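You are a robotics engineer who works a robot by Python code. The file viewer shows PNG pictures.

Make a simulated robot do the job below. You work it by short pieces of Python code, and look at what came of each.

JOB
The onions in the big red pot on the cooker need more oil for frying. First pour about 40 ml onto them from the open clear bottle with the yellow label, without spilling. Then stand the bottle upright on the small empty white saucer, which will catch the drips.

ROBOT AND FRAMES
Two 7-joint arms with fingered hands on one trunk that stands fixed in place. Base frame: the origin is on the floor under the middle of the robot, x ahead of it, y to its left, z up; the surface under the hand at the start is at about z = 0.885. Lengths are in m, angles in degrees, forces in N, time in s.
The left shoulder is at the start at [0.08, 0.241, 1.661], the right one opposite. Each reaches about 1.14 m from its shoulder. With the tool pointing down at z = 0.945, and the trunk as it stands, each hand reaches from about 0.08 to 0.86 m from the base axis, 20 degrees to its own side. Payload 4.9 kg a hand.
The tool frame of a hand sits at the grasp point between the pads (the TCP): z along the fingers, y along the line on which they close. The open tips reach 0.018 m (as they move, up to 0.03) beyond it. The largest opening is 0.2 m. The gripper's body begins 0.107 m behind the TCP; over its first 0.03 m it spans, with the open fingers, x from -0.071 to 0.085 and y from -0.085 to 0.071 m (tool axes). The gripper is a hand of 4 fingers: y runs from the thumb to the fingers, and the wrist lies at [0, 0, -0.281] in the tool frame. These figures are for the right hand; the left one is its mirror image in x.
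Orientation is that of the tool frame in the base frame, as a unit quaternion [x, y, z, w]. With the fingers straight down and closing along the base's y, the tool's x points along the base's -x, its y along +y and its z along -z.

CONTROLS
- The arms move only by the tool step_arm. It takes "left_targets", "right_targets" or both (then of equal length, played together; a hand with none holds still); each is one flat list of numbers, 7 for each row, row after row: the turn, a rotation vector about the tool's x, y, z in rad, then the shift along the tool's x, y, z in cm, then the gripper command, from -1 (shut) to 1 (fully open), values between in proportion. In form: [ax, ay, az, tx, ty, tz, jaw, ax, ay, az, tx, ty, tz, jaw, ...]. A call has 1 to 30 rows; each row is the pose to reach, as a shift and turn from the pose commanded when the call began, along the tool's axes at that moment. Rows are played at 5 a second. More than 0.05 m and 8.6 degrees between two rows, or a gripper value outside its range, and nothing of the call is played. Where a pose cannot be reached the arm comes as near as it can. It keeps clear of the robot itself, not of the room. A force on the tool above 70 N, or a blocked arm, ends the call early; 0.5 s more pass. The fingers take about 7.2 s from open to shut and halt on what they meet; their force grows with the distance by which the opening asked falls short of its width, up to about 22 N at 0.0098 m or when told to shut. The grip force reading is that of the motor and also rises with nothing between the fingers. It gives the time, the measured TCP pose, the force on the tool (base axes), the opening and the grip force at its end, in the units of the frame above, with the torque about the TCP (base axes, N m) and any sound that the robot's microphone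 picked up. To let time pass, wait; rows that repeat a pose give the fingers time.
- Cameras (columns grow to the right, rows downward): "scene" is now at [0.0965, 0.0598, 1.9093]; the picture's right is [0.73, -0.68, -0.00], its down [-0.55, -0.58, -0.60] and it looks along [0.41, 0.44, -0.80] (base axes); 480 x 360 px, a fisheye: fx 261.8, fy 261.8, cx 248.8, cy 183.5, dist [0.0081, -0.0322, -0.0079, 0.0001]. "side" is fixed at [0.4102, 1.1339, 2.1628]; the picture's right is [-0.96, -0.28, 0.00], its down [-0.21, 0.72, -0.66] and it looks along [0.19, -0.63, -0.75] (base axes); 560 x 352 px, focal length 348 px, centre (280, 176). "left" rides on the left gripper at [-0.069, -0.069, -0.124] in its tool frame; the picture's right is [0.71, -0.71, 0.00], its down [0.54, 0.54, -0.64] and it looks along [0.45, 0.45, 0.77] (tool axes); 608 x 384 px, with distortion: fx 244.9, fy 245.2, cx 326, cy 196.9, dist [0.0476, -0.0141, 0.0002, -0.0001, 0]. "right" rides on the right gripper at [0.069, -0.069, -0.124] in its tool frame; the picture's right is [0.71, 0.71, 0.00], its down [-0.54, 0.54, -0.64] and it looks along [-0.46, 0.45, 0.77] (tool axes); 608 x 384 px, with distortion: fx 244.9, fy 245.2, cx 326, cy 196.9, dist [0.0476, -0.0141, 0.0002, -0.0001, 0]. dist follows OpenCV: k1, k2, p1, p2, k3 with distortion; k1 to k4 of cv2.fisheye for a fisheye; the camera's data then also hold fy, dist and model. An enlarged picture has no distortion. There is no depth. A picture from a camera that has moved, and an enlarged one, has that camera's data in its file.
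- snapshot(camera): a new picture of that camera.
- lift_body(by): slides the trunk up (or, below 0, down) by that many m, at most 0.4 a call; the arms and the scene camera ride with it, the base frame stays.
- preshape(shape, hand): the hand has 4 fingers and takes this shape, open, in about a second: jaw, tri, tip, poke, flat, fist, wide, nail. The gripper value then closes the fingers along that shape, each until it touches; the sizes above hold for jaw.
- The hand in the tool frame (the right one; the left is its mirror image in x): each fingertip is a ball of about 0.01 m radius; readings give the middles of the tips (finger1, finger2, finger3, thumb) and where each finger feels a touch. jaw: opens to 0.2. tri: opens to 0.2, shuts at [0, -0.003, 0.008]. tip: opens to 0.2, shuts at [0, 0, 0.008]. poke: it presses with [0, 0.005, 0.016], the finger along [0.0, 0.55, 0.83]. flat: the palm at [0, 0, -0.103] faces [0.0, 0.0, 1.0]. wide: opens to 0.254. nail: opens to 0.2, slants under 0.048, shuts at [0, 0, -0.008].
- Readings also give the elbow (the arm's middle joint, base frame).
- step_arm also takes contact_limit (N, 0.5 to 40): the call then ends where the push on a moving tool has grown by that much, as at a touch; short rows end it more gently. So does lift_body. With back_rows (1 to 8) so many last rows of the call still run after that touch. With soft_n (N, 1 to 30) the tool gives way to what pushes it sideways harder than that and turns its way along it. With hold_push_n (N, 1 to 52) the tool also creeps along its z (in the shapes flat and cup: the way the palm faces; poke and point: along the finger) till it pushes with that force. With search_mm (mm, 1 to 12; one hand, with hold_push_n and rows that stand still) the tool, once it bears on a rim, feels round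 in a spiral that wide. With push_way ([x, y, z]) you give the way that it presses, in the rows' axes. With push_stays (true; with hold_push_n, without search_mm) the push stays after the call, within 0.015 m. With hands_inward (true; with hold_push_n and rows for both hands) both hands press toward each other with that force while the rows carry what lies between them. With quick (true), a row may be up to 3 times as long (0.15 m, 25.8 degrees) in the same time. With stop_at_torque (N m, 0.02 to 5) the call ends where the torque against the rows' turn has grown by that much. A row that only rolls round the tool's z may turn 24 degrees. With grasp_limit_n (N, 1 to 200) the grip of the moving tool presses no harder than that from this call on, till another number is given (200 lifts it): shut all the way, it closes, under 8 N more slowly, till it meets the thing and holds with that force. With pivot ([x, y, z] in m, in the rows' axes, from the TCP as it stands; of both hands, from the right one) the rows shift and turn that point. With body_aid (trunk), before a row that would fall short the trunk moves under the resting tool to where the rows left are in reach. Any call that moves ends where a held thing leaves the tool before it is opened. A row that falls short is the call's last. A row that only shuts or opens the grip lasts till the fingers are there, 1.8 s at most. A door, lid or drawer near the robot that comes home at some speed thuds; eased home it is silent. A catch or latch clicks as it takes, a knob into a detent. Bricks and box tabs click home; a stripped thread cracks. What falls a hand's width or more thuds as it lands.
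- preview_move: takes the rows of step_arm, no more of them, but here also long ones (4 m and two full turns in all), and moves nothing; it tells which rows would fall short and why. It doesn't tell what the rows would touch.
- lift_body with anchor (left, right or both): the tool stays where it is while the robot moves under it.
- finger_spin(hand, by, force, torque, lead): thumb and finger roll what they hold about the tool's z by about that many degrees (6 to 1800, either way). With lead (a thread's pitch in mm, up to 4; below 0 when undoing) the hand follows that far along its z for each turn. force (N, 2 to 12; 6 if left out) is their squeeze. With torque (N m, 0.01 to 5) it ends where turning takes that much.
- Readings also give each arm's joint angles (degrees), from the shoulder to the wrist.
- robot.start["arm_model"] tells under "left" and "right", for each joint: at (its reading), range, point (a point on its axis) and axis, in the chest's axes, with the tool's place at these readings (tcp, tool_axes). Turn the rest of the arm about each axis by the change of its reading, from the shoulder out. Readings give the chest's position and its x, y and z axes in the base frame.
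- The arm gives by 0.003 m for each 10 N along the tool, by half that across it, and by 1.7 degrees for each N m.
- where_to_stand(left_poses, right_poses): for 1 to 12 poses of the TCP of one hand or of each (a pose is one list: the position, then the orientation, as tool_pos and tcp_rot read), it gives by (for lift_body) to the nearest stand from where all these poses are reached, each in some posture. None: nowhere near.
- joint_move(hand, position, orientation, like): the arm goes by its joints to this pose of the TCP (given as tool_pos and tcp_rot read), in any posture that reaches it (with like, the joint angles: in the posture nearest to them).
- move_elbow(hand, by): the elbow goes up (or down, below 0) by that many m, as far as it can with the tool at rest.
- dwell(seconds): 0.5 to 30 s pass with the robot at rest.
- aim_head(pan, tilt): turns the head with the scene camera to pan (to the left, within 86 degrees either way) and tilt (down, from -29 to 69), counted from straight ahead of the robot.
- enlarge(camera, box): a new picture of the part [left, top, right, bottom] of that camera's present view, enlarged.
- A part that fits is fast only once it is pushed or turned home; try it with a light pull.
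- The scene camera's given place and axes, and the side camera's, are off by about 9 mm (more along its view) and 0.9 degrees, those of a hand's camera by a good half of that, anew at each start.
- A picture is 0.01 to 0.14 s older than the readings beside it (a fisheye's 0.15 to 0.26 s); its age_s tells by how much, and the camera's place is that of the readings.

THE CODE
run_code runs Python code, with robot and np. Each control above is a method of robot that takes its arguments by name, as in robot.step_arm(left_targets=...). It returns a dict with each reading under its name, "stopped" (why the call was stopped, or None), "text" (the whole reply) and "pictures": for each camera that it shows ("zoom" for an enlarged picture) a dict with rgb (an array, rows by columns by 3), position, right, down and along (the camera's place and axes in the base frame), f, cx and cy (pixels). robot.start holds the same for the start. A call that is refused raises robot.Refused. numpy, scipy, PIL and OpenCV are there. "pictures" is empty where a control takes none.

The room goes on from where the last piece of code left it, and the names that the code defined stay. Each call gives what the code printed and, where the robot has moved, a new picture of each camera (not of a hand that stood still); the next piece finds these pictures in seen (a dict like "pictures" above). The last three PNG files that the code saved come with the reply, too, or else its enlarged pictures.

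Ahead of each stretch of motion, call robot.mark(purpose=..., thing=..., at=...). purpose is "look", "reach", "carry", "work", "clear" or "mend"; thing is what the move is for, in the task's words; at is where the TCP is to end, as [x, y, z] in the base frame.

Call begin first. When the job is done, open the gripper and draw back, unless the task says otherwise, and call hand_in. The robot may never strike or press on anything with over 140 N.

Request:
begin()

```text
The code runs in /workdir/runs/start0.
time_s: 0.0
left_tool_pos: [0.6371, 0.5041, 1.3649]
left_tcp_rot: [0.001, 1.0, 0.0, -0.001]
left_wrist_force: [0.4, -0.5, 0.3]
left_torque: [0.02, 0.01, 0.01]
left_gripper_width: 0.1998
left_grasp_force: 0.0
left_shape: jaw
left_fingertips: [[-0.1101, -0.0001, 0.0069], [-0.0001, 0.1101, 0.0081], [0.1095, 0.0002, 0.0082], [0.0001, -0.11, 0.008]]
left_joint angles: [-18.5, 67.1, 69.4, 101.5, -69.5, -113.2, 15.5]
left_elbow: [0.4895, 0.1451, 1.501]
right_tool_pos: [0.6727, -0.5225, 1.3111]
right_tcp_rot: [0.0, 1.0, 0.0, -0.001]
right_wrist_force: [-1.0, -1.0, -0.6]
right_torque: [0.01, -0.01, 0.0]
right_gripper_width: 0.1998
right_grasp_force: 0.1
right_shape: jaw
right_fingertips: [[0.1091, -0.0003, 0.0087], [0.0002, 0.1086, 0.0083], [-0.1088, 0.0006, 0.0084], [0.0002, -0.1101, 0.0079]]
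right_joint angles: [-18.8, 83.8, 91.8, 93.3, 96.5, 88.5, 15.2]
right_elbow: [0.5147, -0.1379, 1.6091]
trunk travel left (down, up): [-0.679, 0.161]
chest position: [0.0086, 0.001, 1.6603]
chest axes: [[1.0, -0.0002, -0.0055], [0.0002, 1.0, 0.0], [0.0055, 0.0, 1.0]]
head pan, tilt: [46.9, 52.9]
at 0 s; pictures: scene, right, left, side
```

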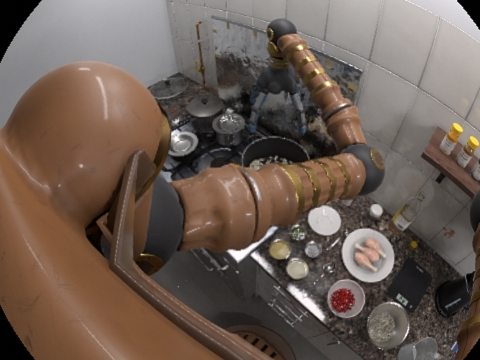

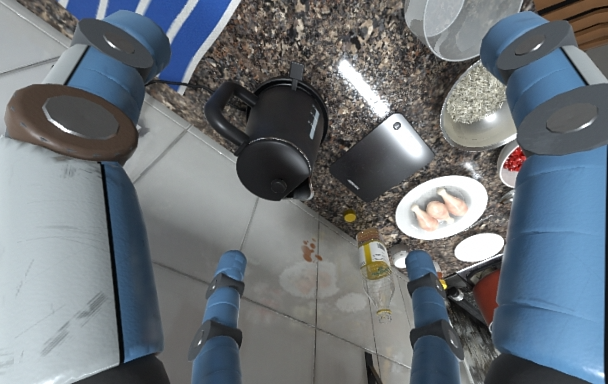

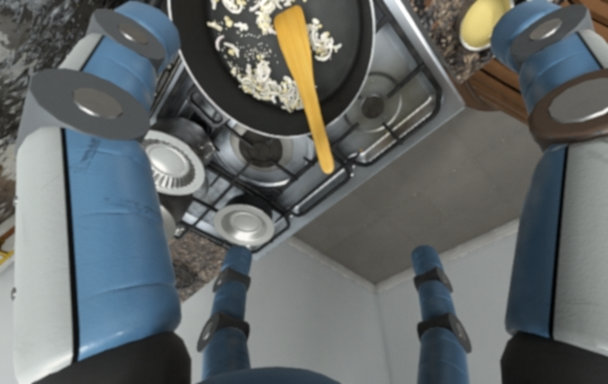

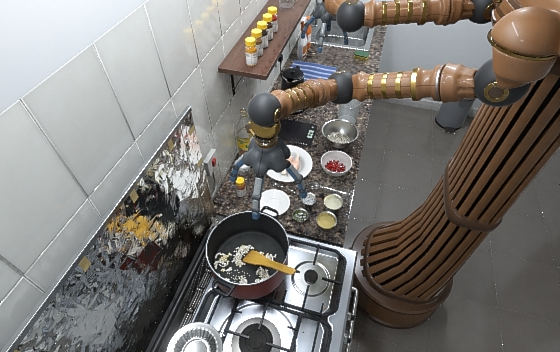

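```python
from PIL import Image
import json
print(robot.start.keys())
print(json.dumps(robot.start['arm_model']))
for k,p in robot.start['pictures'].items():
    print(k,{a:b for a,b in p.items() if a!='rgb'})
z1=robot.enlarge(camera='scene',box=[290,160,450,280])['pictures']['zoom']
z2=robot.enlarge(camera='side',box=[180,100,380,320])['pictures']['zoom']
z3=robot.enlarge(camera='right',box=[330,190,520,350])['pictures']['zoom']
for z in (z1,z2,z3): print(z['rgb'].shape,{a:b for a,b in z.items() if a!='rgb'})
```

```text
dict_keys(['stopped', 'text', 'time_s', 'left_tool_pos', 'left_tcp_rot', 'left_wrist_force', 'left_torque', 'left_gripper_width', 'left_grasp_force', 'left_shape', 'left_fingertips', 'left_joint angles', 'left_elbow', 'right_tool_pos', 'right_tcp_rot', 'right_wrist_force', 'right_torque', 'right_gripper_width', 'right_grasp_force', 'right_shape', 'right_fingertips', 'right_joint angles', 'right_elbow', 'trunk travel left (down, up)', 'chest position', 'chest axes', 'head pan, tilt', 'pictures', 'arm_model'])
{"left": {"at": [-18.55, 67.06, 69.43, 101.52, -69.55, -113.22, 15.46], "range": [[-107.0, 107.0], [-66.0, 124.0], [-147.0, 147.0], [2.0, 147.0], [-164.0, 164.0], [-115.0, 115.0], [-172.0, 172.0]], "point": [[0.0702, 0.241, 0.1109], [0.0708, 0.241, 0.0006], [0.1882, 0.2017, -0.0511], [0.4798, 0.1449, -0.1581], [0.5509, 0.257, -0.1186], [0.6189, 0.5056, -0.0074], [0.6196, 0.5055, -0.0774]], "axis": [[-0.0055, 0.0, 1.0], [-0.3181, -0.9481, -0.0018], [-0.8753, 0.2929, 0.3848], [0.2294, -0.4491, 0.8635], [-0.2424, -0.8856, -0.3962], [0.9634, -0.2679, 0.0094], [-0.0096, 0.0004, 1.0]], "slides": [false, false, false, false, false, false, false], "tcp": [0.6216, 0.5054, -0.2881], "tool_axes": [[-1.0, 0.0014, -0.0096], [0.0014, 1.0, -0.0004], [0.0096, -0.0004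, -1.0]]}, "right": {"at": [-18.79, 83.84, 91.84, 93.31, 96.51, 88.47, 15.22], "range": [[-107.0, 107.0], [-66.0, 124.0], [-147.0, 147.0], [2.0, 147.0], [-164.0, 164.0], [-115.0, 115.0], [-172.0, 172.0]], "point": [[0.0702, -0.2409, 0.1109], [0.0708, -0.2409, 0.0006], [0.1971, -0.198, -0.0131], [0.5052, -0.137, -0.0463], [0.5797, -0.2534, -0.0538], [0.6538, -0.524, -0.0606], [0.6545, -0.524, -0.1306]], "axis": [[0.0055, 0.0, -1.0], [0.322, -0.9467, 0.0018], [0.9418, 0.3202, -0.1021], [-0.1064, -0.0041, -0.9943], [0.2639, -0.9642, -0.0242], [0.9645, 0.2638, 0.0097], [0.0101, 0.0001, -0.9999]], "slides": [false, false, false, false, false, false, false], "tcp": [0.6566, -0.524, -0.3413], "tool_axes": [[-0.9999, -0.0012, -0.0101], [-0.0012, 1.0, 0.0001], [0.0101, 0.0001, -0.9999]]}}
scene {'position': array([0.0965, 0.0598, 1.9093]), 'right': array([ 0.7305, -0.6829, -0.0041]), 'down': array([-0.5483, -0.583 , -0.5996]), 'along': array([ 0.4071,  0.4402, -0.8003]), 'f': 261.8, 'cx': 248.8, 'cy': 183.5, 'fy': 261.8, 'dist': array([ 0.0081, -0.0322, -0.0079,  0.0001]), 'model': 'fisheye', 'age_s': 0.25}
right {'position': array([ 0.6036, -0.5948,  1.4335]), 'right': array([-0.7077,  0.7065,  0.0012]), 'down': array([0.5414, 0.5413, 0.6433]), 'along': array([ 0.4539,  0.4559, -0.7656]), 'f': 244.9, 'cx': 326.0, 'cy': 196.9, 'fy': 245.2, 'dist': array([ 0.0476, -0.0141,  0.0002, -0.0001,  0.    ]), 'model': 'radial', 'age_s': 0.034}
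left {'position': array([0.7056, 0.4362, 1.4888]), 'right': array([-0.7078, -0.7064,  0.0013]), 'down': array([-0.5401,  0.5423,  0.6435]), 'along': array([-0.4552,  0.4548, -0.7654]), 'f': 244.9, 'cx': 326.0, 'cy': 196.9, 'fy': 245.2, 'dist': array([ 0.0476, -0.0141,  0.0002, -0.0001,  0.    ]), 'model': 'radial', 'age_s': 0.018}
side {'position': array([0.4102, 1.1339, 2.1628]), 'right': array([-0.9593, -0.2826,  0.    ]), 'down': array([-0.2129,  0.7228, -0.6575]), 'along': array([ 0.1858, -0.6307, -0.7535]), 'f': 347.8, 'cx': 280.0, 'cy': 176.0, 'age_s': 0.08}
(480, 480, 3) {'position': array([0.0965, 0.0598, 1.9093]), 'right': array([ 0.7305, -0.6829, -0.0041]), 'down': array([-0.5483, -0.583 , -0.5996]), 'along': array([ 0.4071,  0.4402, -0.8003]), 'f': 533.2, 'cx': -84.9, 'cy': 135.0, 'age_s': 0.25}
(352, 560, 3) {'position': array([0.4102, 1.1339, 2.1628]), 'right': array([-0.9593, -0.2826,  0.    ]), 'down': array([-0.2129,  0.7228, -0.6575]), 'along': array([ 0.1858, -0.6307, -0.7535]), 'f': 556.5, 'cx': 280.0, 'cy': 121.6, 'age_s': 0.08}
(384, 608, 3) {'position': array([ 0.6036, -0.5948,  1.4335]), 'right': array([-0.7077,  0.7065,  0.0012]), 'down': array([0.5414, 0.5413, 0.6433]), 'along': array([ 0.4539,  0.4559, -0.7656]), 'f': 597.8, 'cx': 67.7, 'cy': 16.8, 'age_s': 0.034}
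at 0 s; pictures: 002_zoom.png, 003_zoom.png, 004_zoom.png
```

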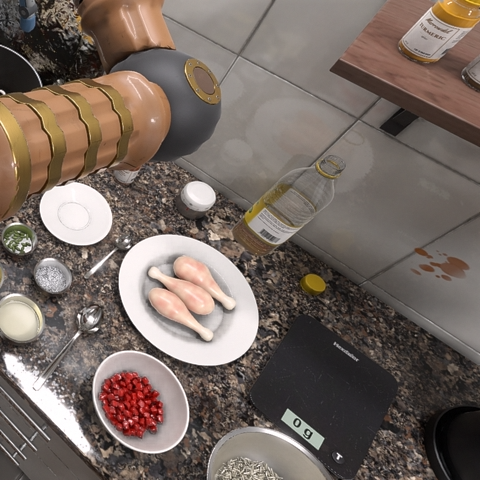

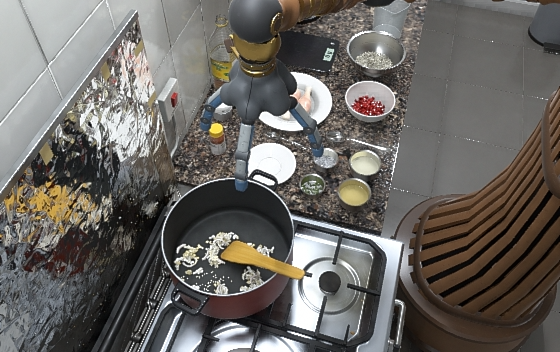

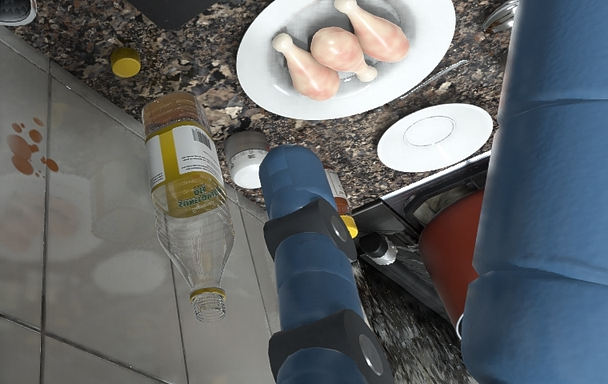

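```python
from scipy.spatial.transform import Rotation as Rot, Slerp
import cv2
def ray(p,u,v):
    if 'dist' in p:
        K=np.array([[p['f'],0,p['cx']],[0,p['fy'],p['cy']],[0,0,1]])
        pt=np.array([[[u,v]]],float)
        if p['model']=='fisheye': x,y=cv2.fisheye.undistortPoints(pt,K,np.array(p['dist'],float))[0,0]
        else: x,y=cv2.undistortPoints(pt,K,np.array(p['dist'],float))[0,0]
    else: x,y=(u-p['cx'])/p['f'],(v-p['cy'])/p['f']
    d=x*np.array(p['right'])+y*np.array(p['down'])+np.array(p['along'])
    return np.array(p['position']),d/np.linalg.norm(d)
def onz(p,u,v,z):
    o,d=ray(p,u,v); return o+d*(z-o[2])/d[2]
def tri(obs):
    A=np.zeros((3,3));b=np.zeros(3);rs=[ray(*o) for o in obs]
    for o,d in rs:
        M=np.eye(3)-np.outer(d,d);A+=M;b+=M@o
    x=np.linalg.solve(A,b)
    return x,[np.linalg.norm(np.cross(x-o,d)) for o,d in rs]
def proj(p,X):
    X=np.atleast_2d(X)-np.array(p['position'])
    c=np.stack([X@np.array(p['right']),X@np.array(p['down']),X@np.array(p['along'])],1)
    if 'dist' in p:
        K=np.array([[p['f'],0,p['cx']],[0,p['fy'],p['cy']],[0,0,1]])
        if p['model']=='fisheye': return cv2.fisheye.projectPoints(c[None],np.zeros(3),np.zeros(3),K,np.array(p['dist'],float))[0][0]
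        return cv2.projectPoints(c,np.zeros(3),np.zeros(3),K,np.array(p['dist'],float))[0][:,0]
    return np.stack([c[:,0]/c[:,2]*p['f']+p['cx'],c[:,1]/c[:,2]*p['f']+p['cy']],1)
def Z(cam,box): return robot.enlarge(camera=cam,box=box)['pictures']['zoom']
np.set_printoptions(precision=4,suppress=True,linewidth=160)
b1=Z('scene',[380,183,438,241]); b2=Z('side',[207,105,283,160]); b3=Z('right',[320,220,440,330])
```

```text
at 0 s; pictures: 005_zoom.png, 006_zoom.png, 007_zoom.png
```

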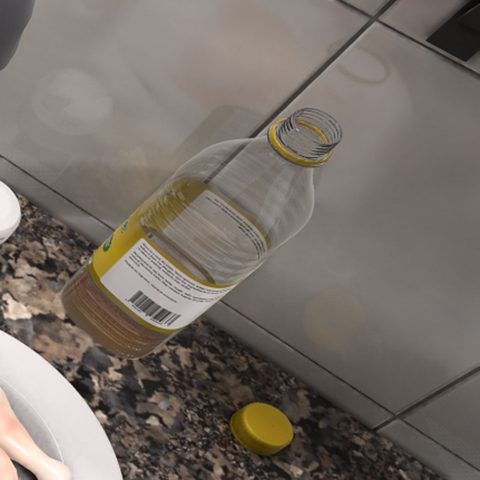

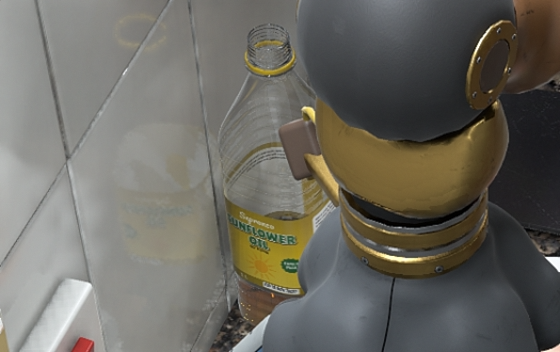

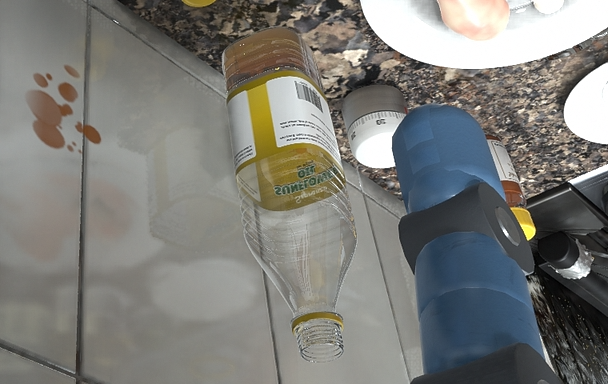

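```python
print('mouth',tri([(b1,316,127),(b2,268,36),(b3,322,350)]))
print('mouth',tri([(b1,316,127),(b3,322,350)]),tri([(b2,268,36),(b3,322,350)]),tri([(b1,316,127),(b2,268,36)]))
print('cap',tri([(b1,266,423),(z3,124,67)]))
print('saucer',tri([(z1,73,215),(z2,269,165),(z3,429,130)]))
for a in [(z1,73,215),(z2,269,165),(z3,429,130)]: print(onz(*a,0.89))
for b in (b1,b2,b3): print(b['f'],b['cx'],b['cy'])
p1=Z('side',[195,195,315,305]); p2=Z('left',[150,0,420,190]); p3=Z('scene',[295,190,355,250])
```

```text
mouth (array([ 0.9404, -0.05  ,  1.1606]), [np.float64(0.008552219543365209), np.float64(0.009710509030585998), np.float64(0.0013454703951395735)])
mouth (array([ 0.9411, -0.0535,  1.1659]), [np.float64(0.003219246975268607), np.float64(0.003219246975268608)]) (array([ 0.9387, -0.0465,  1.1573]), [np.float64(0.005212033402006533), np.float64(0.005212033402006701)]) (array([ 0.9408, -0.0507,  1.1592]), [np.float64(0.009108899756131815), np.float64(0.00910889975613175)])
cap (array([ 0.9208, -0.1792,  0.9136]), [np.float64(0.000835876378929353), np.float64(0.0008358763789291744)])
saucer (array([0.7109, 0.2332, 0.8922]), [np.float64(0.0031822948163334384), np.float64(0.003990255837782085), np.float64(0.00118959522952156)])
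[0.7153 0.2319 0.89  ]
[0.7078 0.2344 0.89  ]
[0.7124 0.238  0.89  ]
1319.9 -723.2 58.5
2226.0 504.0 454.4
867.7 114.5 -81.1
at 0 s; pictures: 008_zoom.png, 009_zoom.png, 010_zoom.png
```

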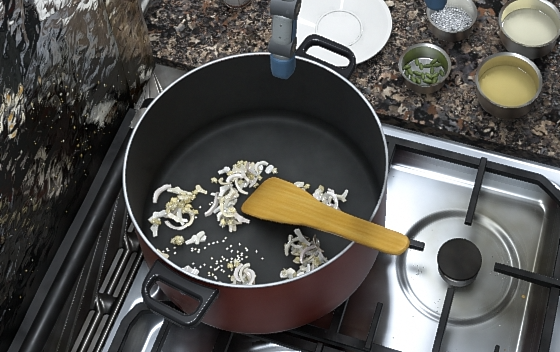

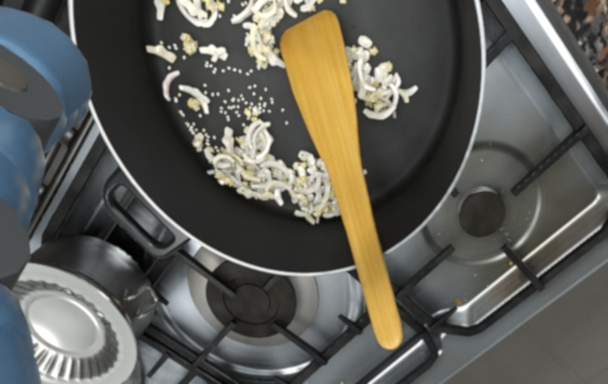

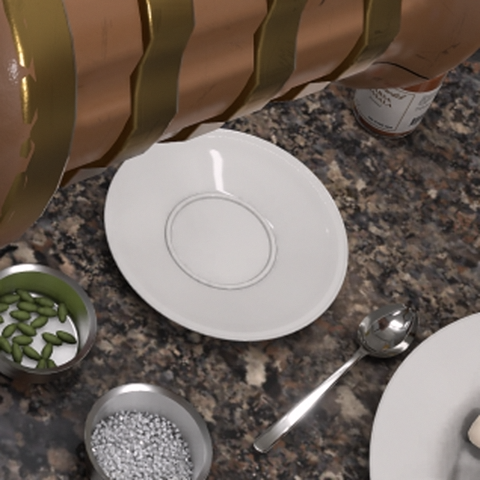

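```python
from scipy.optimize import least_squares
def fitcircle(obs,x0):
    def res(x):
        return [np.linalg.norm(onz(p,u,v,x[2])[:2]-x[:2])-x[3] for p,u,v in obs]
    r=least_squares(res,x0); return r.x,np.round(r.fun,4)
potobs=[(p1,*a) for a in [(124,180),(145,110),(200,66),(255,54),(330,70),(372,115),(387,165),(375,215),(310,272),(245,286),(185,273),(140,232)]]+[(p2,*a) for a in [(70,20),(92,110),(130,180),(190,238),(290,274),(340,270),(420,228),(465,160),(485,70),(480,10)]]
print(fitcircle(potobs,[0.7,0.5,1.05,0.14]))
print('spat tip',tri([(p1,407,245),(p2,391,347)]),'blade',tri([(p1,243,208),(p2,283,36)]),tri([(p1,273,178),(p2,333,11)]))
print('burner',tri([(p1,459,259),(p2,482,213)]))
print('onion',tri([(p1,178,240),(p2,190,43)]))
for a in [(240,180),(175,205),(300,250),(240,272),(325,195),(230,210)]: print(onz(p1,*a,0.93))
S=robot.start['pictures']
print('shelf corner',tri([(z1,331,67),(S['side'],266,75)]))
print('timer',tri([(z1,200,194),(z3,248,170)]))
print('spice',tri([(z2,216,129),(z3,348,227)]))
print('plate',fitcircle([(z1,*a) for a in [(119,280),(165,235),(235,265),(258,320),(215,366),(145,335)]]+[(z3,*a) for a in [(236,68),(270,110),(330,119),(400,97),(455,20)]],[0.75,0,0.9,0.12]))
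print('saucer',fitcircle([(p3,*a) for a in [(104,210),(135,287),(200,332),(255,340),(320,315),(347,250),(320,185),(260,140)]]+[(z3,*a) for a in [(377,150),(410,172),(460,162),(492,125),(455,103),(410,114)]]+[(p1,392,20),(p1,375,53)],[0.71,0.23,0.9,0.07]))
print('ring',[onz(p3,*a,0.89) for a in [(166,230),(277,252),(215,193),(230,290)]])
print('wall base',[onz(b1,*a,0.885) for a in [(20,195),(220,322),(420,460)]],[onz(b3,*a,0.885) for a in [(125,0),(215,75)]])
q1=Z('side',[190,0,400,132]); q2=Z('scene',[380,110,480,210]); q3=Z('right',[345,222,405,272])
```

```text
(array([0.7086, 0.5454, 1.0335, 0.1518]), array([-0.0022, -0.0005, -0.0008, -0.0031, -0.0019, -0.0047, -0.0009,  0.001 , -0.0012, -0.0011, -0.    , -0.0016,  0.0036,  0.0017,  0.0018,  0.0009, -0.0011,
       -0.0016,  0.0007,  0.0017,  0.0043,  0.0048]))
spat tip (array([0.5099, 0.6246, 1.0912]), [np.float64(0.0001525239529880794), np.float64(0.00015252395298804604)]) blade (array([0.74  , 0.5391, 0.8896]), [np.float64(0.0015582003194979555), np.float64(0.0015582003194978165)]) (array([0.7179, 0.4902, 0.8917]), [np.float64(0.0021798584455139727), np.float64(0.002179858445513816)])
burner (array([0.4625, 0.5147, 0.8642]), [np.float64(0.0024201892000755244), np.float64(0.002420189200075313)])
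onion (array([0.7992, 0.6052, 0.8973]), [np.float64(0.0015236326957619429), np.float64(0.0015236326957619299)])
[0.7449 0.523  0.93  ]
[0.8088 0.5773 0.93  ]
[0.6444 0.5898 0.93  ]
[0.7029 0.6355 0.93  ]
[0.6378 0.5129 0.93  ]
[0.7423 0.5646 0.93  ]
shelf corner (array([0.7857, 0.0485, 1.4284]), [np.float64(0.001955706311344003), np.float64(0.001955706311344127)])
timer (array([0.9174, 0.0717, 0.9391]), [np.float64(0.0013563617572920502), np.float64(0.0013563617572920539)])
spice (array([0.8646, 0.2226, 0.9828]), [np.float64(0.00031479950066714245), np.float64(0.0003147995006671416)])
plate (array([ 0.7154, -0.0246,  0.9215,  0.1242]), array([ 0.0016,  0.0004,  0.0018, -0.0005,  0.002 , -0.0012, -0.0007, -0.0022, -0.0001,  0.0011, -0.0022]))
saucer (array([0.711 , 0.2314, 0.9106, 0.0759]), array([-0.0033, -0.0036, -0.0009,  0.0003,  0.0016,  0.0014, -0.0004, -0.0014, -0.0001,  0.0002,  0.001 , -0.0041, -0.0017, -0.0008,  0.003 ,  0.0087]))
ring [array([0.6971, 0.2582, 0.89  ]), array([0.7359, 0.2002, 0.89  ]), array([0.742 , 0.2533, 0.89  ]), array([0.6924, 0.2045, 0.89  ])]
wall base [array([0.9989, 0.0543, 0.885 ]), array([ 1.0062, -0.1224,  0.885 ]), array([ 1.0032, -0.2815,  0.885 ])] [array([ 0.9892, -0.1944,  0.885 ]), array([ 0.9998, -0.0586,  0.885 ])]
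at 0 s; pictures: 011_zoom.png, 012_zoom.png, 013_zoom.png
```

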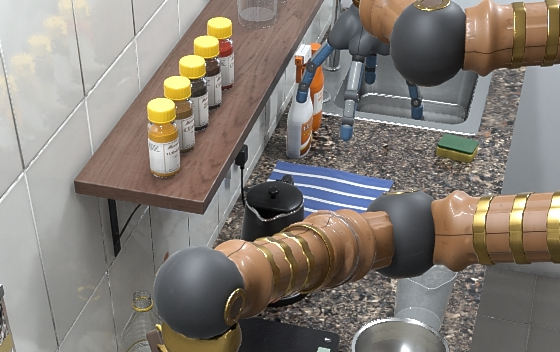

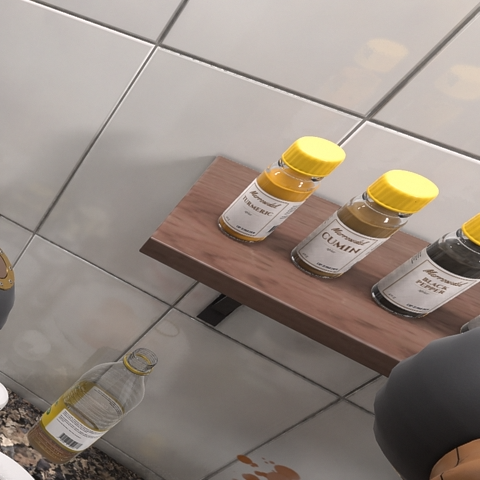

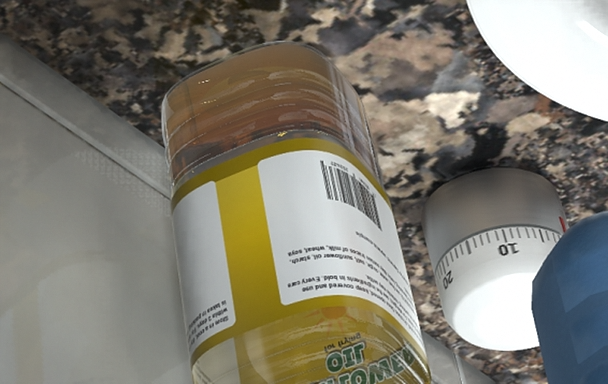

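```python
print('shelf corner',tri([(q2,151,236),(q1,205,199)]),tri([(q2,139,251),(q1,204,213)]),tri([(q2,218,156),(q1,75,180)]))
c1=Z('scene',[386,200,422,236]); c2=Z('side',[220,120,265,160]); c3=Z('right',[345,245,405,300])
def up(p,name,s=2):
    im=Image.fromarray(p['rgb'] if isinstance(p,dict) else p); im.resize((int(im.width*s),int(im.height*s)),Image.LANCZOS).save(name)
up(c1,'a.png');up(c2,'b.png');up(c3,'c.png')
```

```text
shelf corner (array([0.7841, 0.0504, 1.4386]), [np.float64(0.008524795747895974), np.float64(0.008524795747895692)]) (array([0.7867, 0.0495, 1.4147]), [np.float64(0.00850105828330939), np.float64(0.008501058283309049)]) (array([0.9813, 0.0503, 1.4357]), [np.float64(0.009708993430018296), np.float64(0.009708993430018287)])
at 0 s; pictures: a.png, b.png, c.png
```

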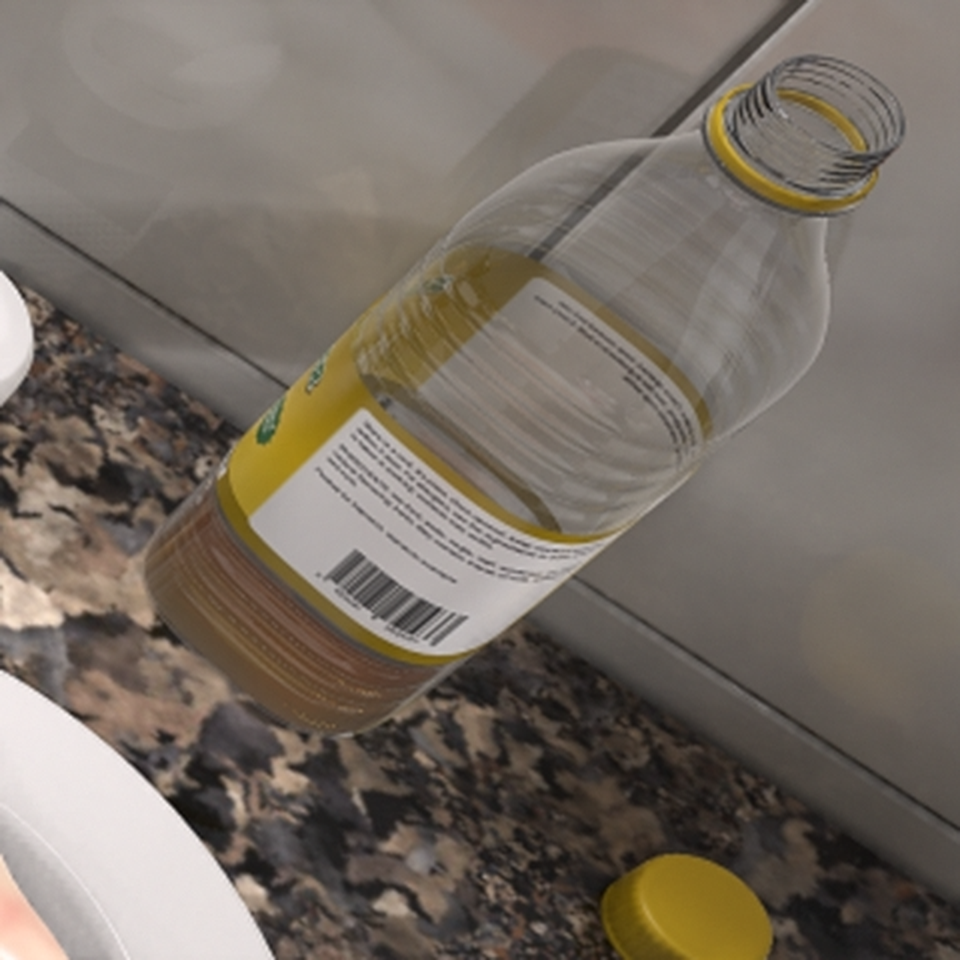

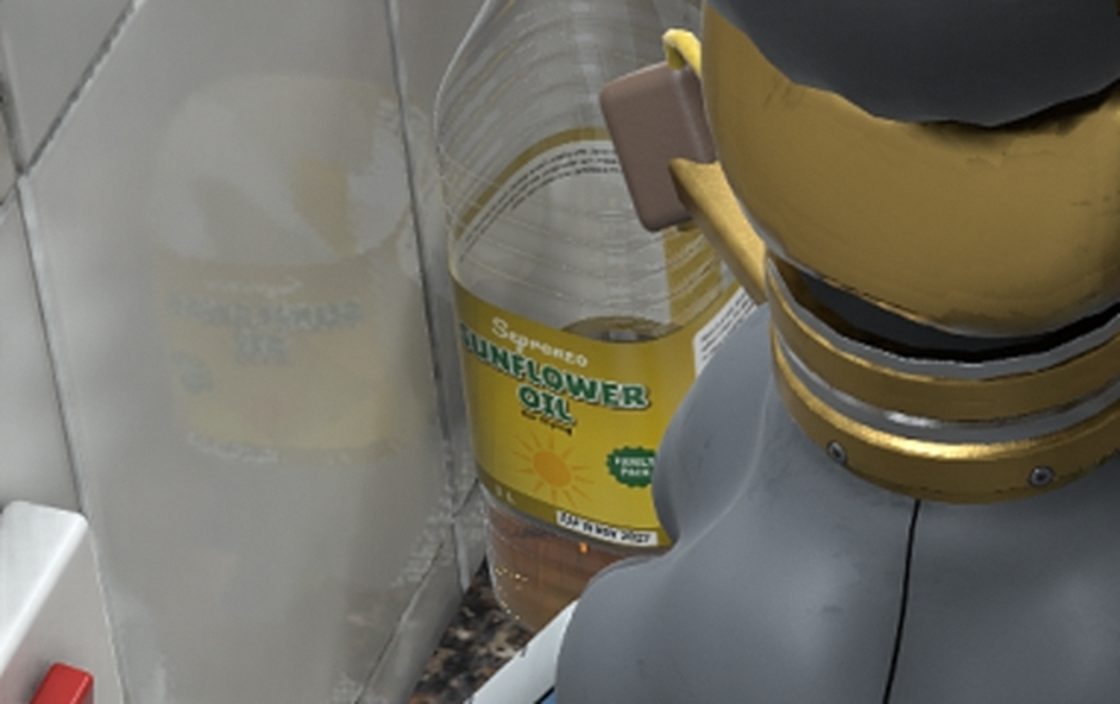

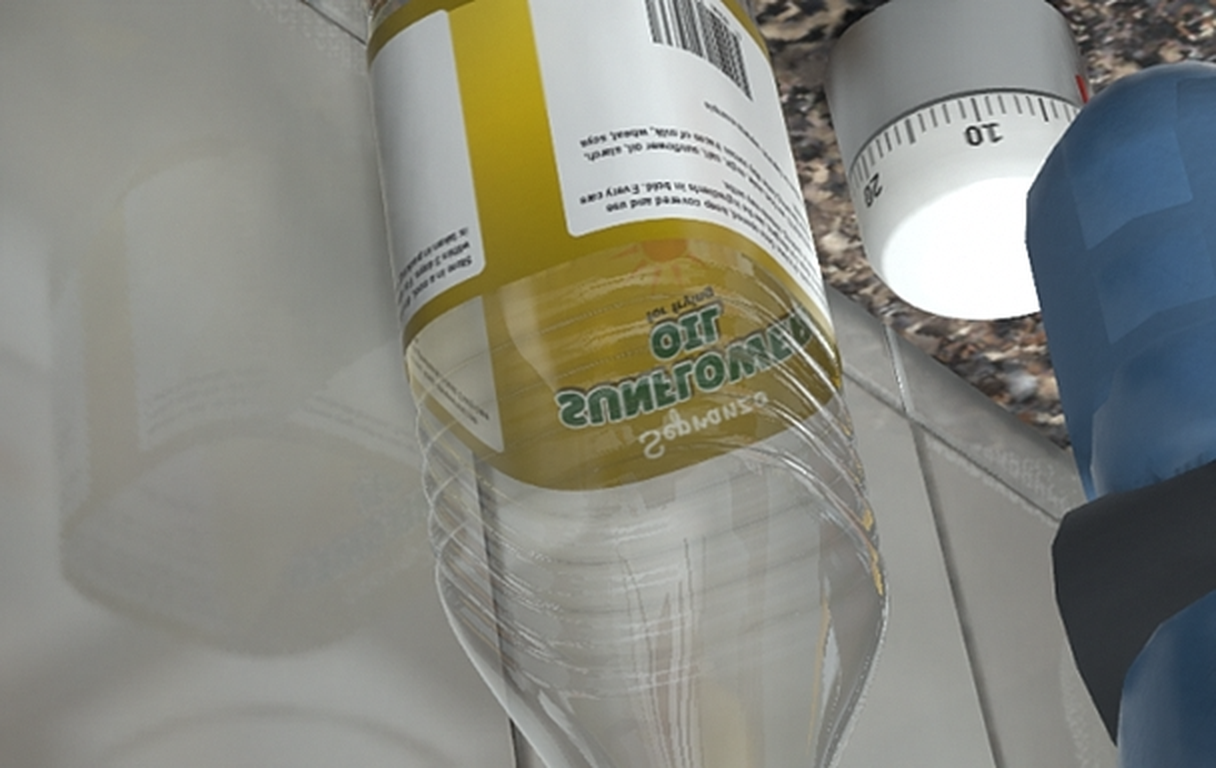

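```python
L3=[(404,340),(430,315),(485,290),(570,260),(640,240),(690,236),(740,258),(800,310),(835,365),(830,400),(780,435),(700,465),(600,488),(540,485),(480,458),(430,410),(408,370)]
L1=[(358,365),(375,410),(430,470),(500,520),(560,540),(620,532),(712,430),(700,395),(640,335),(560,270),(490,245),(440,255)]
L2=[(450,262),(470,292),(540,320),(620,342),(680,330),(730,285),(470,220),(520,160),(580,130)]
def sup(P,c,a,b,n,yaw):
    d=P[:2]-c; x=d[0]*np.cos(yaw)+d[1]*np.sin(yaw); y=-d[0]*np.sin(yaw)+d[1]*np.cos(yaw)
    return ((abs(x/a)**n+abs(y/b)**n)**(1/n)-1)*a
for z in (1.01,1.02,1.03,1.04):
  for p,L in ((c1,L1),(c2,L2),(c3,L3)):
    r=least_squares(lambda x:[sup(onz(p,u/2,v/2,z),x[:2],x[2],x[3],x[4],x[5]) for u,v in L],[0.94,-0.05,0.037,0.037,3,0.1])
    print(z,r.x[:5],np.degrees(r.x[5]).round(1),np.abs(r.fun).max().round(4))
for z in (1.15,1.16,1.17): print(z,onz(c1,838/2,110/2,z),onz(b2,268,36,z),onz(b3,322,350,z))
d1=Z('scene',[404,186,434,216]); d3=Z('right',[360,280,410,326]); d2=Z('side',[222,104,262,134])
up(d1,'a.png');up(d2,'b.png');up(d3,'c.png')
```

```text
1.01 [ 0.9614 -0.0578  0.0445  0.0444  2.6516] -18.2 0.002
1.01 [ 0.9365 -0.0507  0.0394  0.0395  3.577 ] -8.9 0.0005
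1.01 [ 0.9551 -0.0297  0.041   0.0426  3.2993] -11.8 0.0009
1.02 [ 0.9518 -0.0565  0.044   0.044   2.6516] -18.2 0.0019
1.02 [ 0.9319 -0.0404  0.039   0.0392  3.577 ] -8.9 0.0004
1.02 [ 0.9468 -0.043   0.0401  0.0416  3.2993] -11.8 0.0009
1.03 [ 0.9422 -0.0552  0.0435  0.0435  2.6516] -18.2 0.0019
1.03 [ 0.9274 -0.0301  0.0387  0.0388  3.577 ] -8.9 0.0004
1.03 [ 0.9385 -0.0563  0.0391  0.0406  3.2993] -11.8 0.0009
1.04 [ 0.9326 -0.0539  0.043   0.043   2.6516] -18.2 0.0019
1.04 [ 0.9228 -0.0199  0.0383  0.0385  3.577 ] -8.9 0.0004
1.04 [ 0.9302 -0.0697  0.0381  0.0396  3.2993] -11.8 0.0008
1.15 [ 0.964  -0.0573  1.15  ] [ 0.9368 -0.0504  1.15  ] [ 0.9558 -0.0263  1.15  ]
1.16 [ 0.9526 -0.0557  1.16  ] [ 0.9316 -0.0387  1.16  ] [ 0.9433 -0.0463  1.16  ]
1.17 [ 0.9411 -0.0542  1.17  ] [ 0.9264 -0.027   1.17  ] [ 0.9309 -0.0664  1.17  ]
at 0 s; pictures: a.png, b.png, c.png
```

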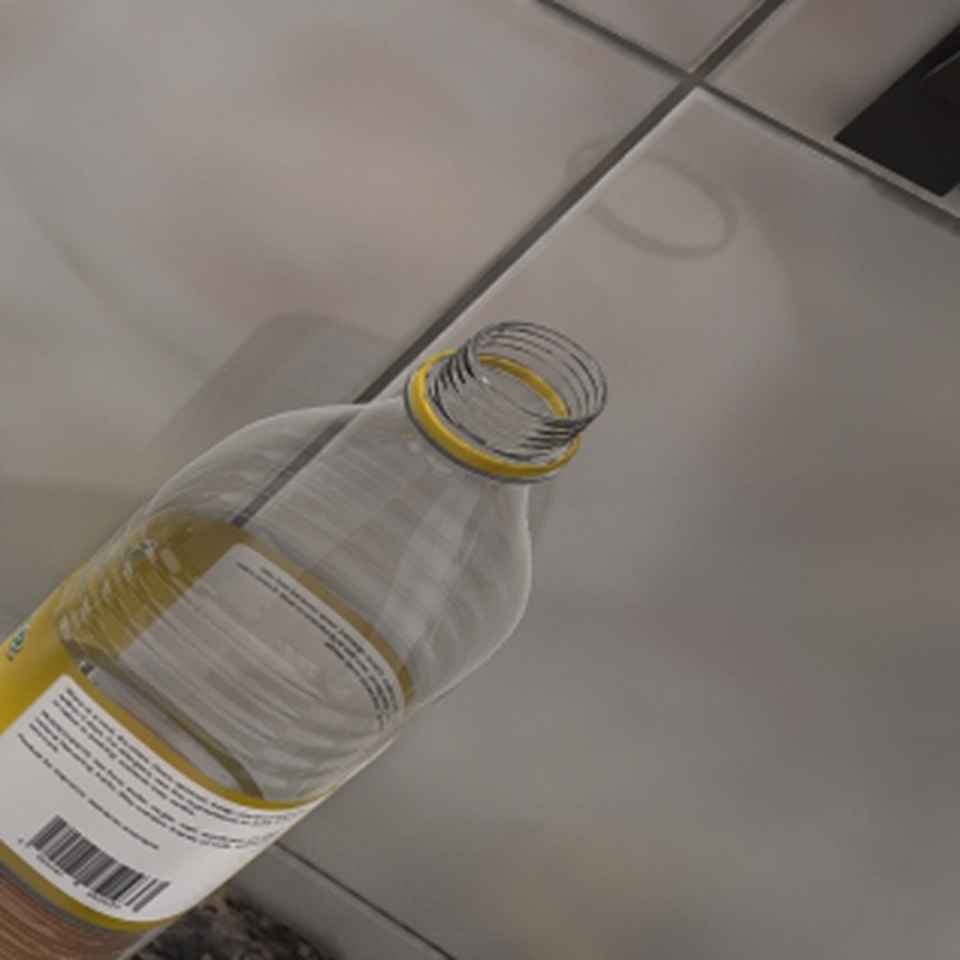

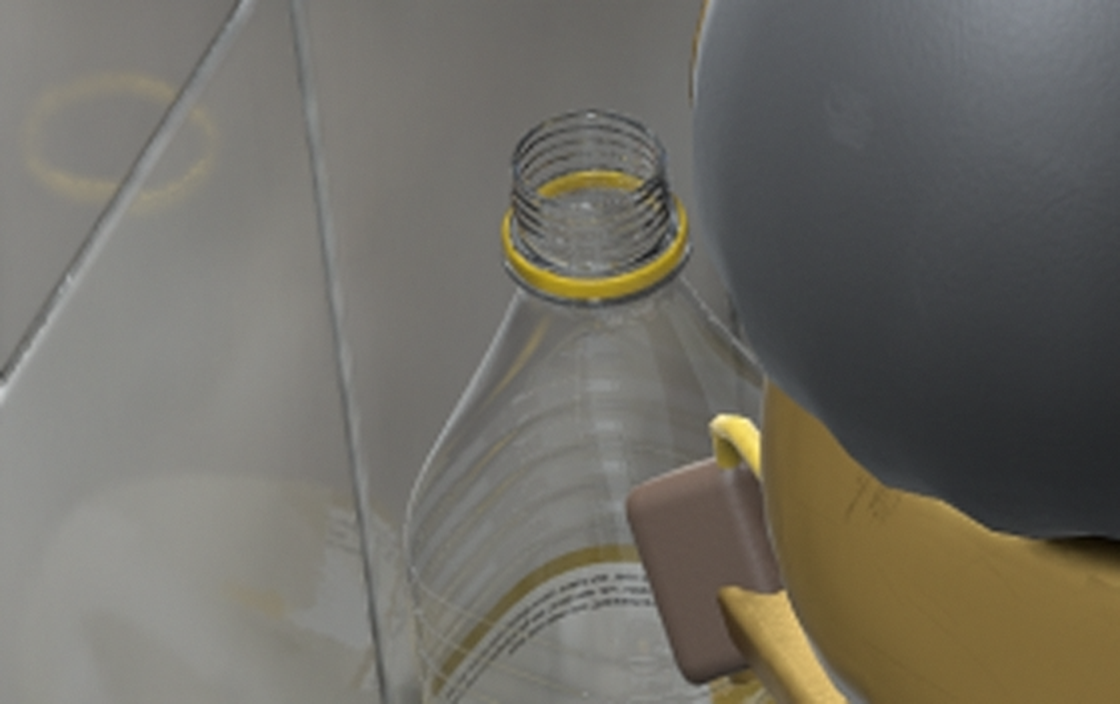

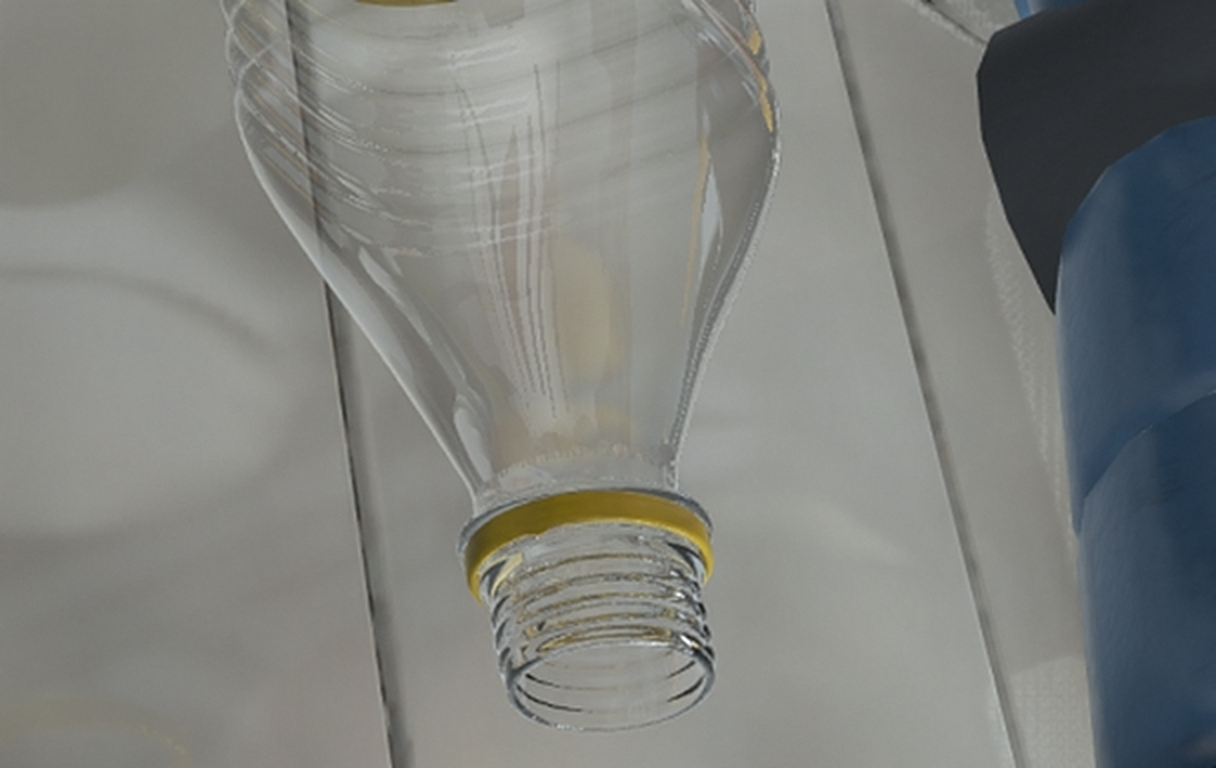

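```python
def ony(p,u,v,y):
    o,d=ray(p,u,v); return o+d*(y-o[1])/d[1]
print('ring/reflection',onz(d2,595/2,235/2,1.142),onz(d2,120/2,140/2,1.142),onz(d1,497/2,413/2,1.142),onz(d1,652/2,197/2,1.142))
print('chicken',tri([(z1,196,297),(z3,338,55)]),tri([(z1,153,272),(z3,367,75)]),tri([(z1,229,302),(z3,282,43)]))
print('kettle knob',tri([(S['right'],278,188),(q1,273,193)]))
# silhouette profile from right camera
B0=np.array([0.9415,-0.0505])
def silh(p,u,v,c):
    o,d=ray(p,u,v); t=np.dot(c-o[:2],d[:2])/np.dot(d[:2],d[:2]); P=o+t*d
    return P[2],np.cross(d[:2]/np.linalg.norm(d[:2]),P[:2]-c)
for a in [(225,40),(236,110),(258,180),(325,282),(400,385),(455,465),(475,510),(506,690),(770,60),(779,140),(760,225),(720,325),(690,410),(678,480),(715,675)]:
    print(a,np.round(silh(d3,a[0]/2,a[1]/2,B0),4))
AM=robot.start['arm_model']
def fk(q,hand='left',chest=None,full=False):
    m=AM[hand]; R=np.eye(3); t=np.zeros(3); pts=[]
    for i in range(7):
        p=np.array(m['point'][i]);a=np.array(m['axis'][i]);a=a/np.linalg.norm(a)
        pts.append(R@p+t)
        Ri=Rot.from_rotvec(a*np.radians(q[i]-m['at'][i])).as_matrix()
        t=t+R@(p-Ri@p); R=R@Ri
    C=np.array(robot.start['chest axes']).T; c=np.array(robot.start['chest position'])+np.array([0,0,chest or 0])
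    P=C@(R@np.array(m['tcp'])+t)+c; RR=C@R@np.array(m['tool_axes']).T
    if full: return P,RR,np.array(pts)@C.T+c
    return P,RR
print(fk(robot.start['left_joint angles'],full=True))
r=robot.snapshot(camera='left'); print(r['text'],r.keys())
```

```text
ring/reflection [ 0.9307 -0.0369  1.142 ] [ 1.0317 -0.0381  1.142 ] [ 0.9536 -0.0556  1.142 ] [ 1.0536 -0.0554  1.142 ]
chicken (array([ 0.7187, -0.0358,  0.9326]), [np.float64(0.0016230210254229143), np.float64(0.0016230210254229637)]) (array([0.7157, 0.0452, 0.9114]), [np.float64(0.0011268349796391055), np.float64(0.0011268349796389324)]) (array([ 0.76  , -0.0844,  0.9207]), [np.float64(0.0005660452265319799), np.float64(0.0005660452265320753)])
kettle knob (array([ 0.8215, -0.4766,  1.1192]), [np.float64(0.008409953259444103), np.float64(0.008409953259444124)])
(225, 40) [ 1.0556 -0.0438]
(236, 110) [ 1.0683 -0.0434]
(258, 180) [ 1.0808 -0.0413]
(325, 282) [ 1.0987 -0.0329]
(400, 385) [ 1.1162 -0.0236]
(455, 465) [ 1.1294 -0.0171]
(475, 510) [ 1.1365 -0.0152]
(506, 690) [ 1.1631 -0.0149]
(770, 60) [1.0709 0.0429]
(779, 140) [1.0846 0.0414]
(760, 225) [1.0978 0.0356]
(720, 325) [1.1126 0.0264]
(690, 410) [1.125  0.0193]
(678, 480) [1.1353 0.0155]
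(715, 675) [1.1639 0.0152]
(array([0.6291, 0.5067, 1.3692]), array([[-1.    ,  0.0009,  0.0056],
       [ 0.0009,  1.    , -0.0001],
       [-0.0056, -0.0001, -1.    ]]), array([[0.0795, 0.242 , 1.7708],
       [0.0795, 0.242 , 1.6605],
       [0.1966, 0.2028, 1.6083],
       [0.4878, 0.1461, 1.4999],
       [0.559 , 0.2582, 1.539 ],
       [0.6275, 0.5068, 1.65  ],
       [0.6279, 0.5067, 1.58  ]]))
taken dict_keys(['stopped', 'text', 'taken', 'pictures'])
at 0 s; pictures: none, as the robot has not moved
```

```python
def Rg(yaw,pitch):
    y,p=np.radians([yaw,pitch]); f=np.array([np.cos(y),np.sin(y),0]);l=np.array([-np.sin(y),np.cos(y),0]);u=np.array([0,0,1.])
    z=np.cos(p)*f-np.sin(p)*u; w=np.sin(p)*f+np.cos(p)*u
    return Rot.from_matrix(np.stack([(l-w)/2**.5,(l+w)/2**.5,z],1))
cur={'p':np.array(robot.start['left_tool_pos']),'R':Rot.from_quat(robot.start['left_tcp_rot']),'g':1.0}
def rows(poses,c=None):
    c=c or cur; out=[]
    for p,R,g in poses:
        out+=list((c['R'].inv()*R).as_rotvec())+list(c['R'].inv().apply(np.array(p)-c['p'])*100)+[g]
    return [float(x) for x in out]
RG=Rg(-10,15); zG=RG.apply([0,0,1]); PG=np.array([0.94,-0.05,1.005])-0.008*zG
def Rp(yaw,tilt,pitch=15):
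    y=np.radians(yaw); return Rot.from_rotvec(-np.radians(tilt)*np.array([np.cos(y),np.sin(y),0]))*Rg(yaw,pitch)
way=[(PG-0.14*zG+[0,0,0.02],RG,0.7),(PG,RG,0.7),(PG+[-0.1,0.02,0.1],RG,0),(np.array([0.74,0.33,1.2]),Rp(0,30),0),(np.array([0.73,0.36,1.14]),Rp(0,97),0),(np.array([0.72,0.3,1.16]),Rp(0,30),0),(np.array([0.703,0.233,1.02]),Rp(0,0),0)]
print(robot.where_to_stand(left_poses=[[float(x) for x in list(p)+list(R.as_quat())] for p,R,g in way])['text'])
print(robot.preview_move(left_targets=rows(way))['text'])
def ik(q,P,R,ch):
    q=np.array(q,float); rg=np.array(AM['left']['range'])
    for it in range(15):
        p0,R0=fk(q,chest=ch); e=np.r_[P-p0,0.3*Rot.from_matrix(R.as_matrix()@R0.T).as_rotvec()]
        if np.linalg.norm(e)<1e-4: break
        J=np.zeros((6,7))
        for i in range(7):
            dq=q.copy();dq[i]+=0.01;p1_,R1=fk(dq,chest=ch);J[:,i]=np.r_[p1_-p0,0.3*Rot.from_matrix(R1@R0.T).as_rotvec()]/np.radians(0.01)
        q=np.clip(q+np.degrees(J.T@np.linalg.solve(J@J.T+1e-4*np.eye(6),e)),rg[:,0],rg[:,1])
    return q,np.linalg.norm(e)
def simpath(q,p,R,way,ch):
    for P,R1,g in way:
        sl=Slerp([0,1],Rot.concatenate([R,R1])); em=0
        for s in np.linspace(0,1,15)[1:]:
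            q,e=ik(q,p+(P-p)*s,sl(s),ch); em=max(em,e)
        print(q.round(0),round(em,4),'elbow',fk(q,chest=ch,full=True)[2][3].round(2)); p,R=P,R1
for ch in (0,-0.1):
    simpath(robot.start['left_joint angles'],cur['p']+[0,0,ch],cur['R'],way,ch)
```

```text
by: -0.3
every row is in reach
left fingertips at the last pose, as now bent (base frame): [[0.73, 0.156, 1.095], [0.73, 0.312, 1.094], [0.69, 0.312, 0.944], [0.69, 0.156, 0.944]]
[-84.  20.  81.  77.   8.  -6.  16.] 0.0001 elbow [0.14 0.09 1.24]
[-29.  38.  26.  22.   6.  18.  24.] 0.0001 elbow [0.35 0.11 1.33]
[-77.  24.  76.  78.   6. -11.  15.] 0.0 elbow [0.16 0.07 1.26]
[-104.   10.  129.  109.   47.  -42.   21.] 0.0001 elbow [0.1  0.19 1.22]
[-98.   5. 129.  88.  94. -47.  42.] 0.0 elbow [0.11 0.22 1.21]
[-105.   16.  133.  107.   51.  -41.   10.] 0.0 elbow [0.08 0.14 1.22]
[-107.   22.  132.   90.   69.  -22.  -47.] 0.0001 elbow [0.07 0.1  1.24]
[-91.  25.  88.  92.   1. -19.  18.] 0.0001 elbow [0.12 0.05 1.16]
[-50.  32.  53.  57.  11.  -5.   8.] 0.0 elbow [0.27 0.06 1.2 ]
[-82.  29.  81.  92.  -1. -24.  16.] 0.0 elbow [0.15 0.03 1.17]
[-87.   8. 110. 120.  36. -52.  36.] 0.0 elbow [0.12 0.2  1.12]
[-77.  12. 114. 102.  76. -55.  59.] 0.0 elbow [0.13 0.17 1.12]
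[-94.  18. 121. 119.  39. -52.  23.] 0.0 elbow [0.11 0.12 1.13]
[-107.   27.  131.  106.   43.  -29.  -22.] 0.0001 elbow [0.06 0.06 1.15]
at 0 s; pictures: scene, side
```

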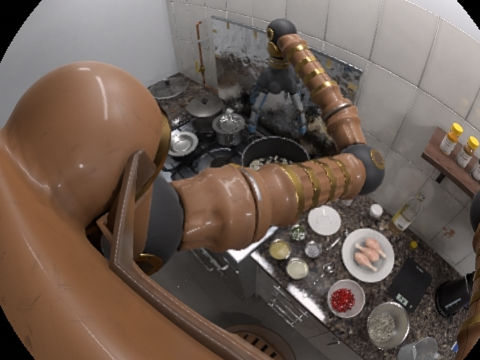

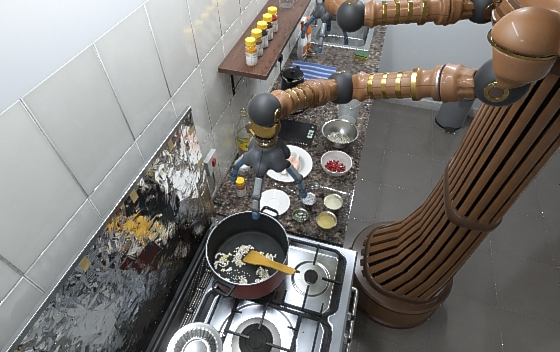

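```python
for p,R,g in way: print(p,robot.where_to_stand(left_poses=[[float(x) for x in list(p)+list(R.as_quat())]])['text'])
for dx in (0.01,0.02,0.03,0.04): print(dx,robot.preview_move(left_targets=rows([way[0],(PG+dx*zG,RG,0.7)]))['text'][:300])
```

```text
[ 0.7992 -0.0252  1.0633] by: -0.1
[ 0.9324 -0.0487  1.0071] by: -0.3
[ 0.8324 -0.0287  1.1071] by: -0.1
[0.74 0.33 1.2 ] by: 0.0
[0.73 0.36 1.14] by: 0.0
[0.72 0.3  1.16] by: 0.0
[0.703 0.233 1.02 ] by: 0.0
0.01 left hand would fall short: row 2 (row 2: the arm is stretched; short by 0.003 m and 0.0 degrees; the last pose is in reach with the trunk moved by -0.1 m; with body_aid the robot looks for a place from which the rows are in reach)
left fingertips at the last pose, as now bent (base frame): [[0.955,
0.02 left hand would fall short: row 2 (row 2: the arm is stretched; short by 0.012 m and 0.0 degrees; the last pose is in reach with the trunk moved by -0.15 m; with body_aid the robot looks for a place from which the rows are in reach)
left fingertips at the last pose, as now bent (base frame): [[0.964
0.03 left hand would fall short: row 2 (row 2: the arm is stretched; short by 0.022 m and 0.0 degrees; the last pose is in reach with the trunk moved by -0.15 m; with body_aid the robot looks for a place from which the rows are in reach)
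left fingertips at the last pose, as now bent (base frame): [[0.974
0.04 left hand would fall short: row 2 (row 2: the arm is stretched; short by 0.032 m and 0.0 degrees; the last pose is in reach with the trunk moved by -0.15 m; with body_aid the robot looks for a place from which the rows are in reach)
left fingertips at the last pose, as now bent (base frame): [[0.983
at 0 s; pictures: scene, side
```

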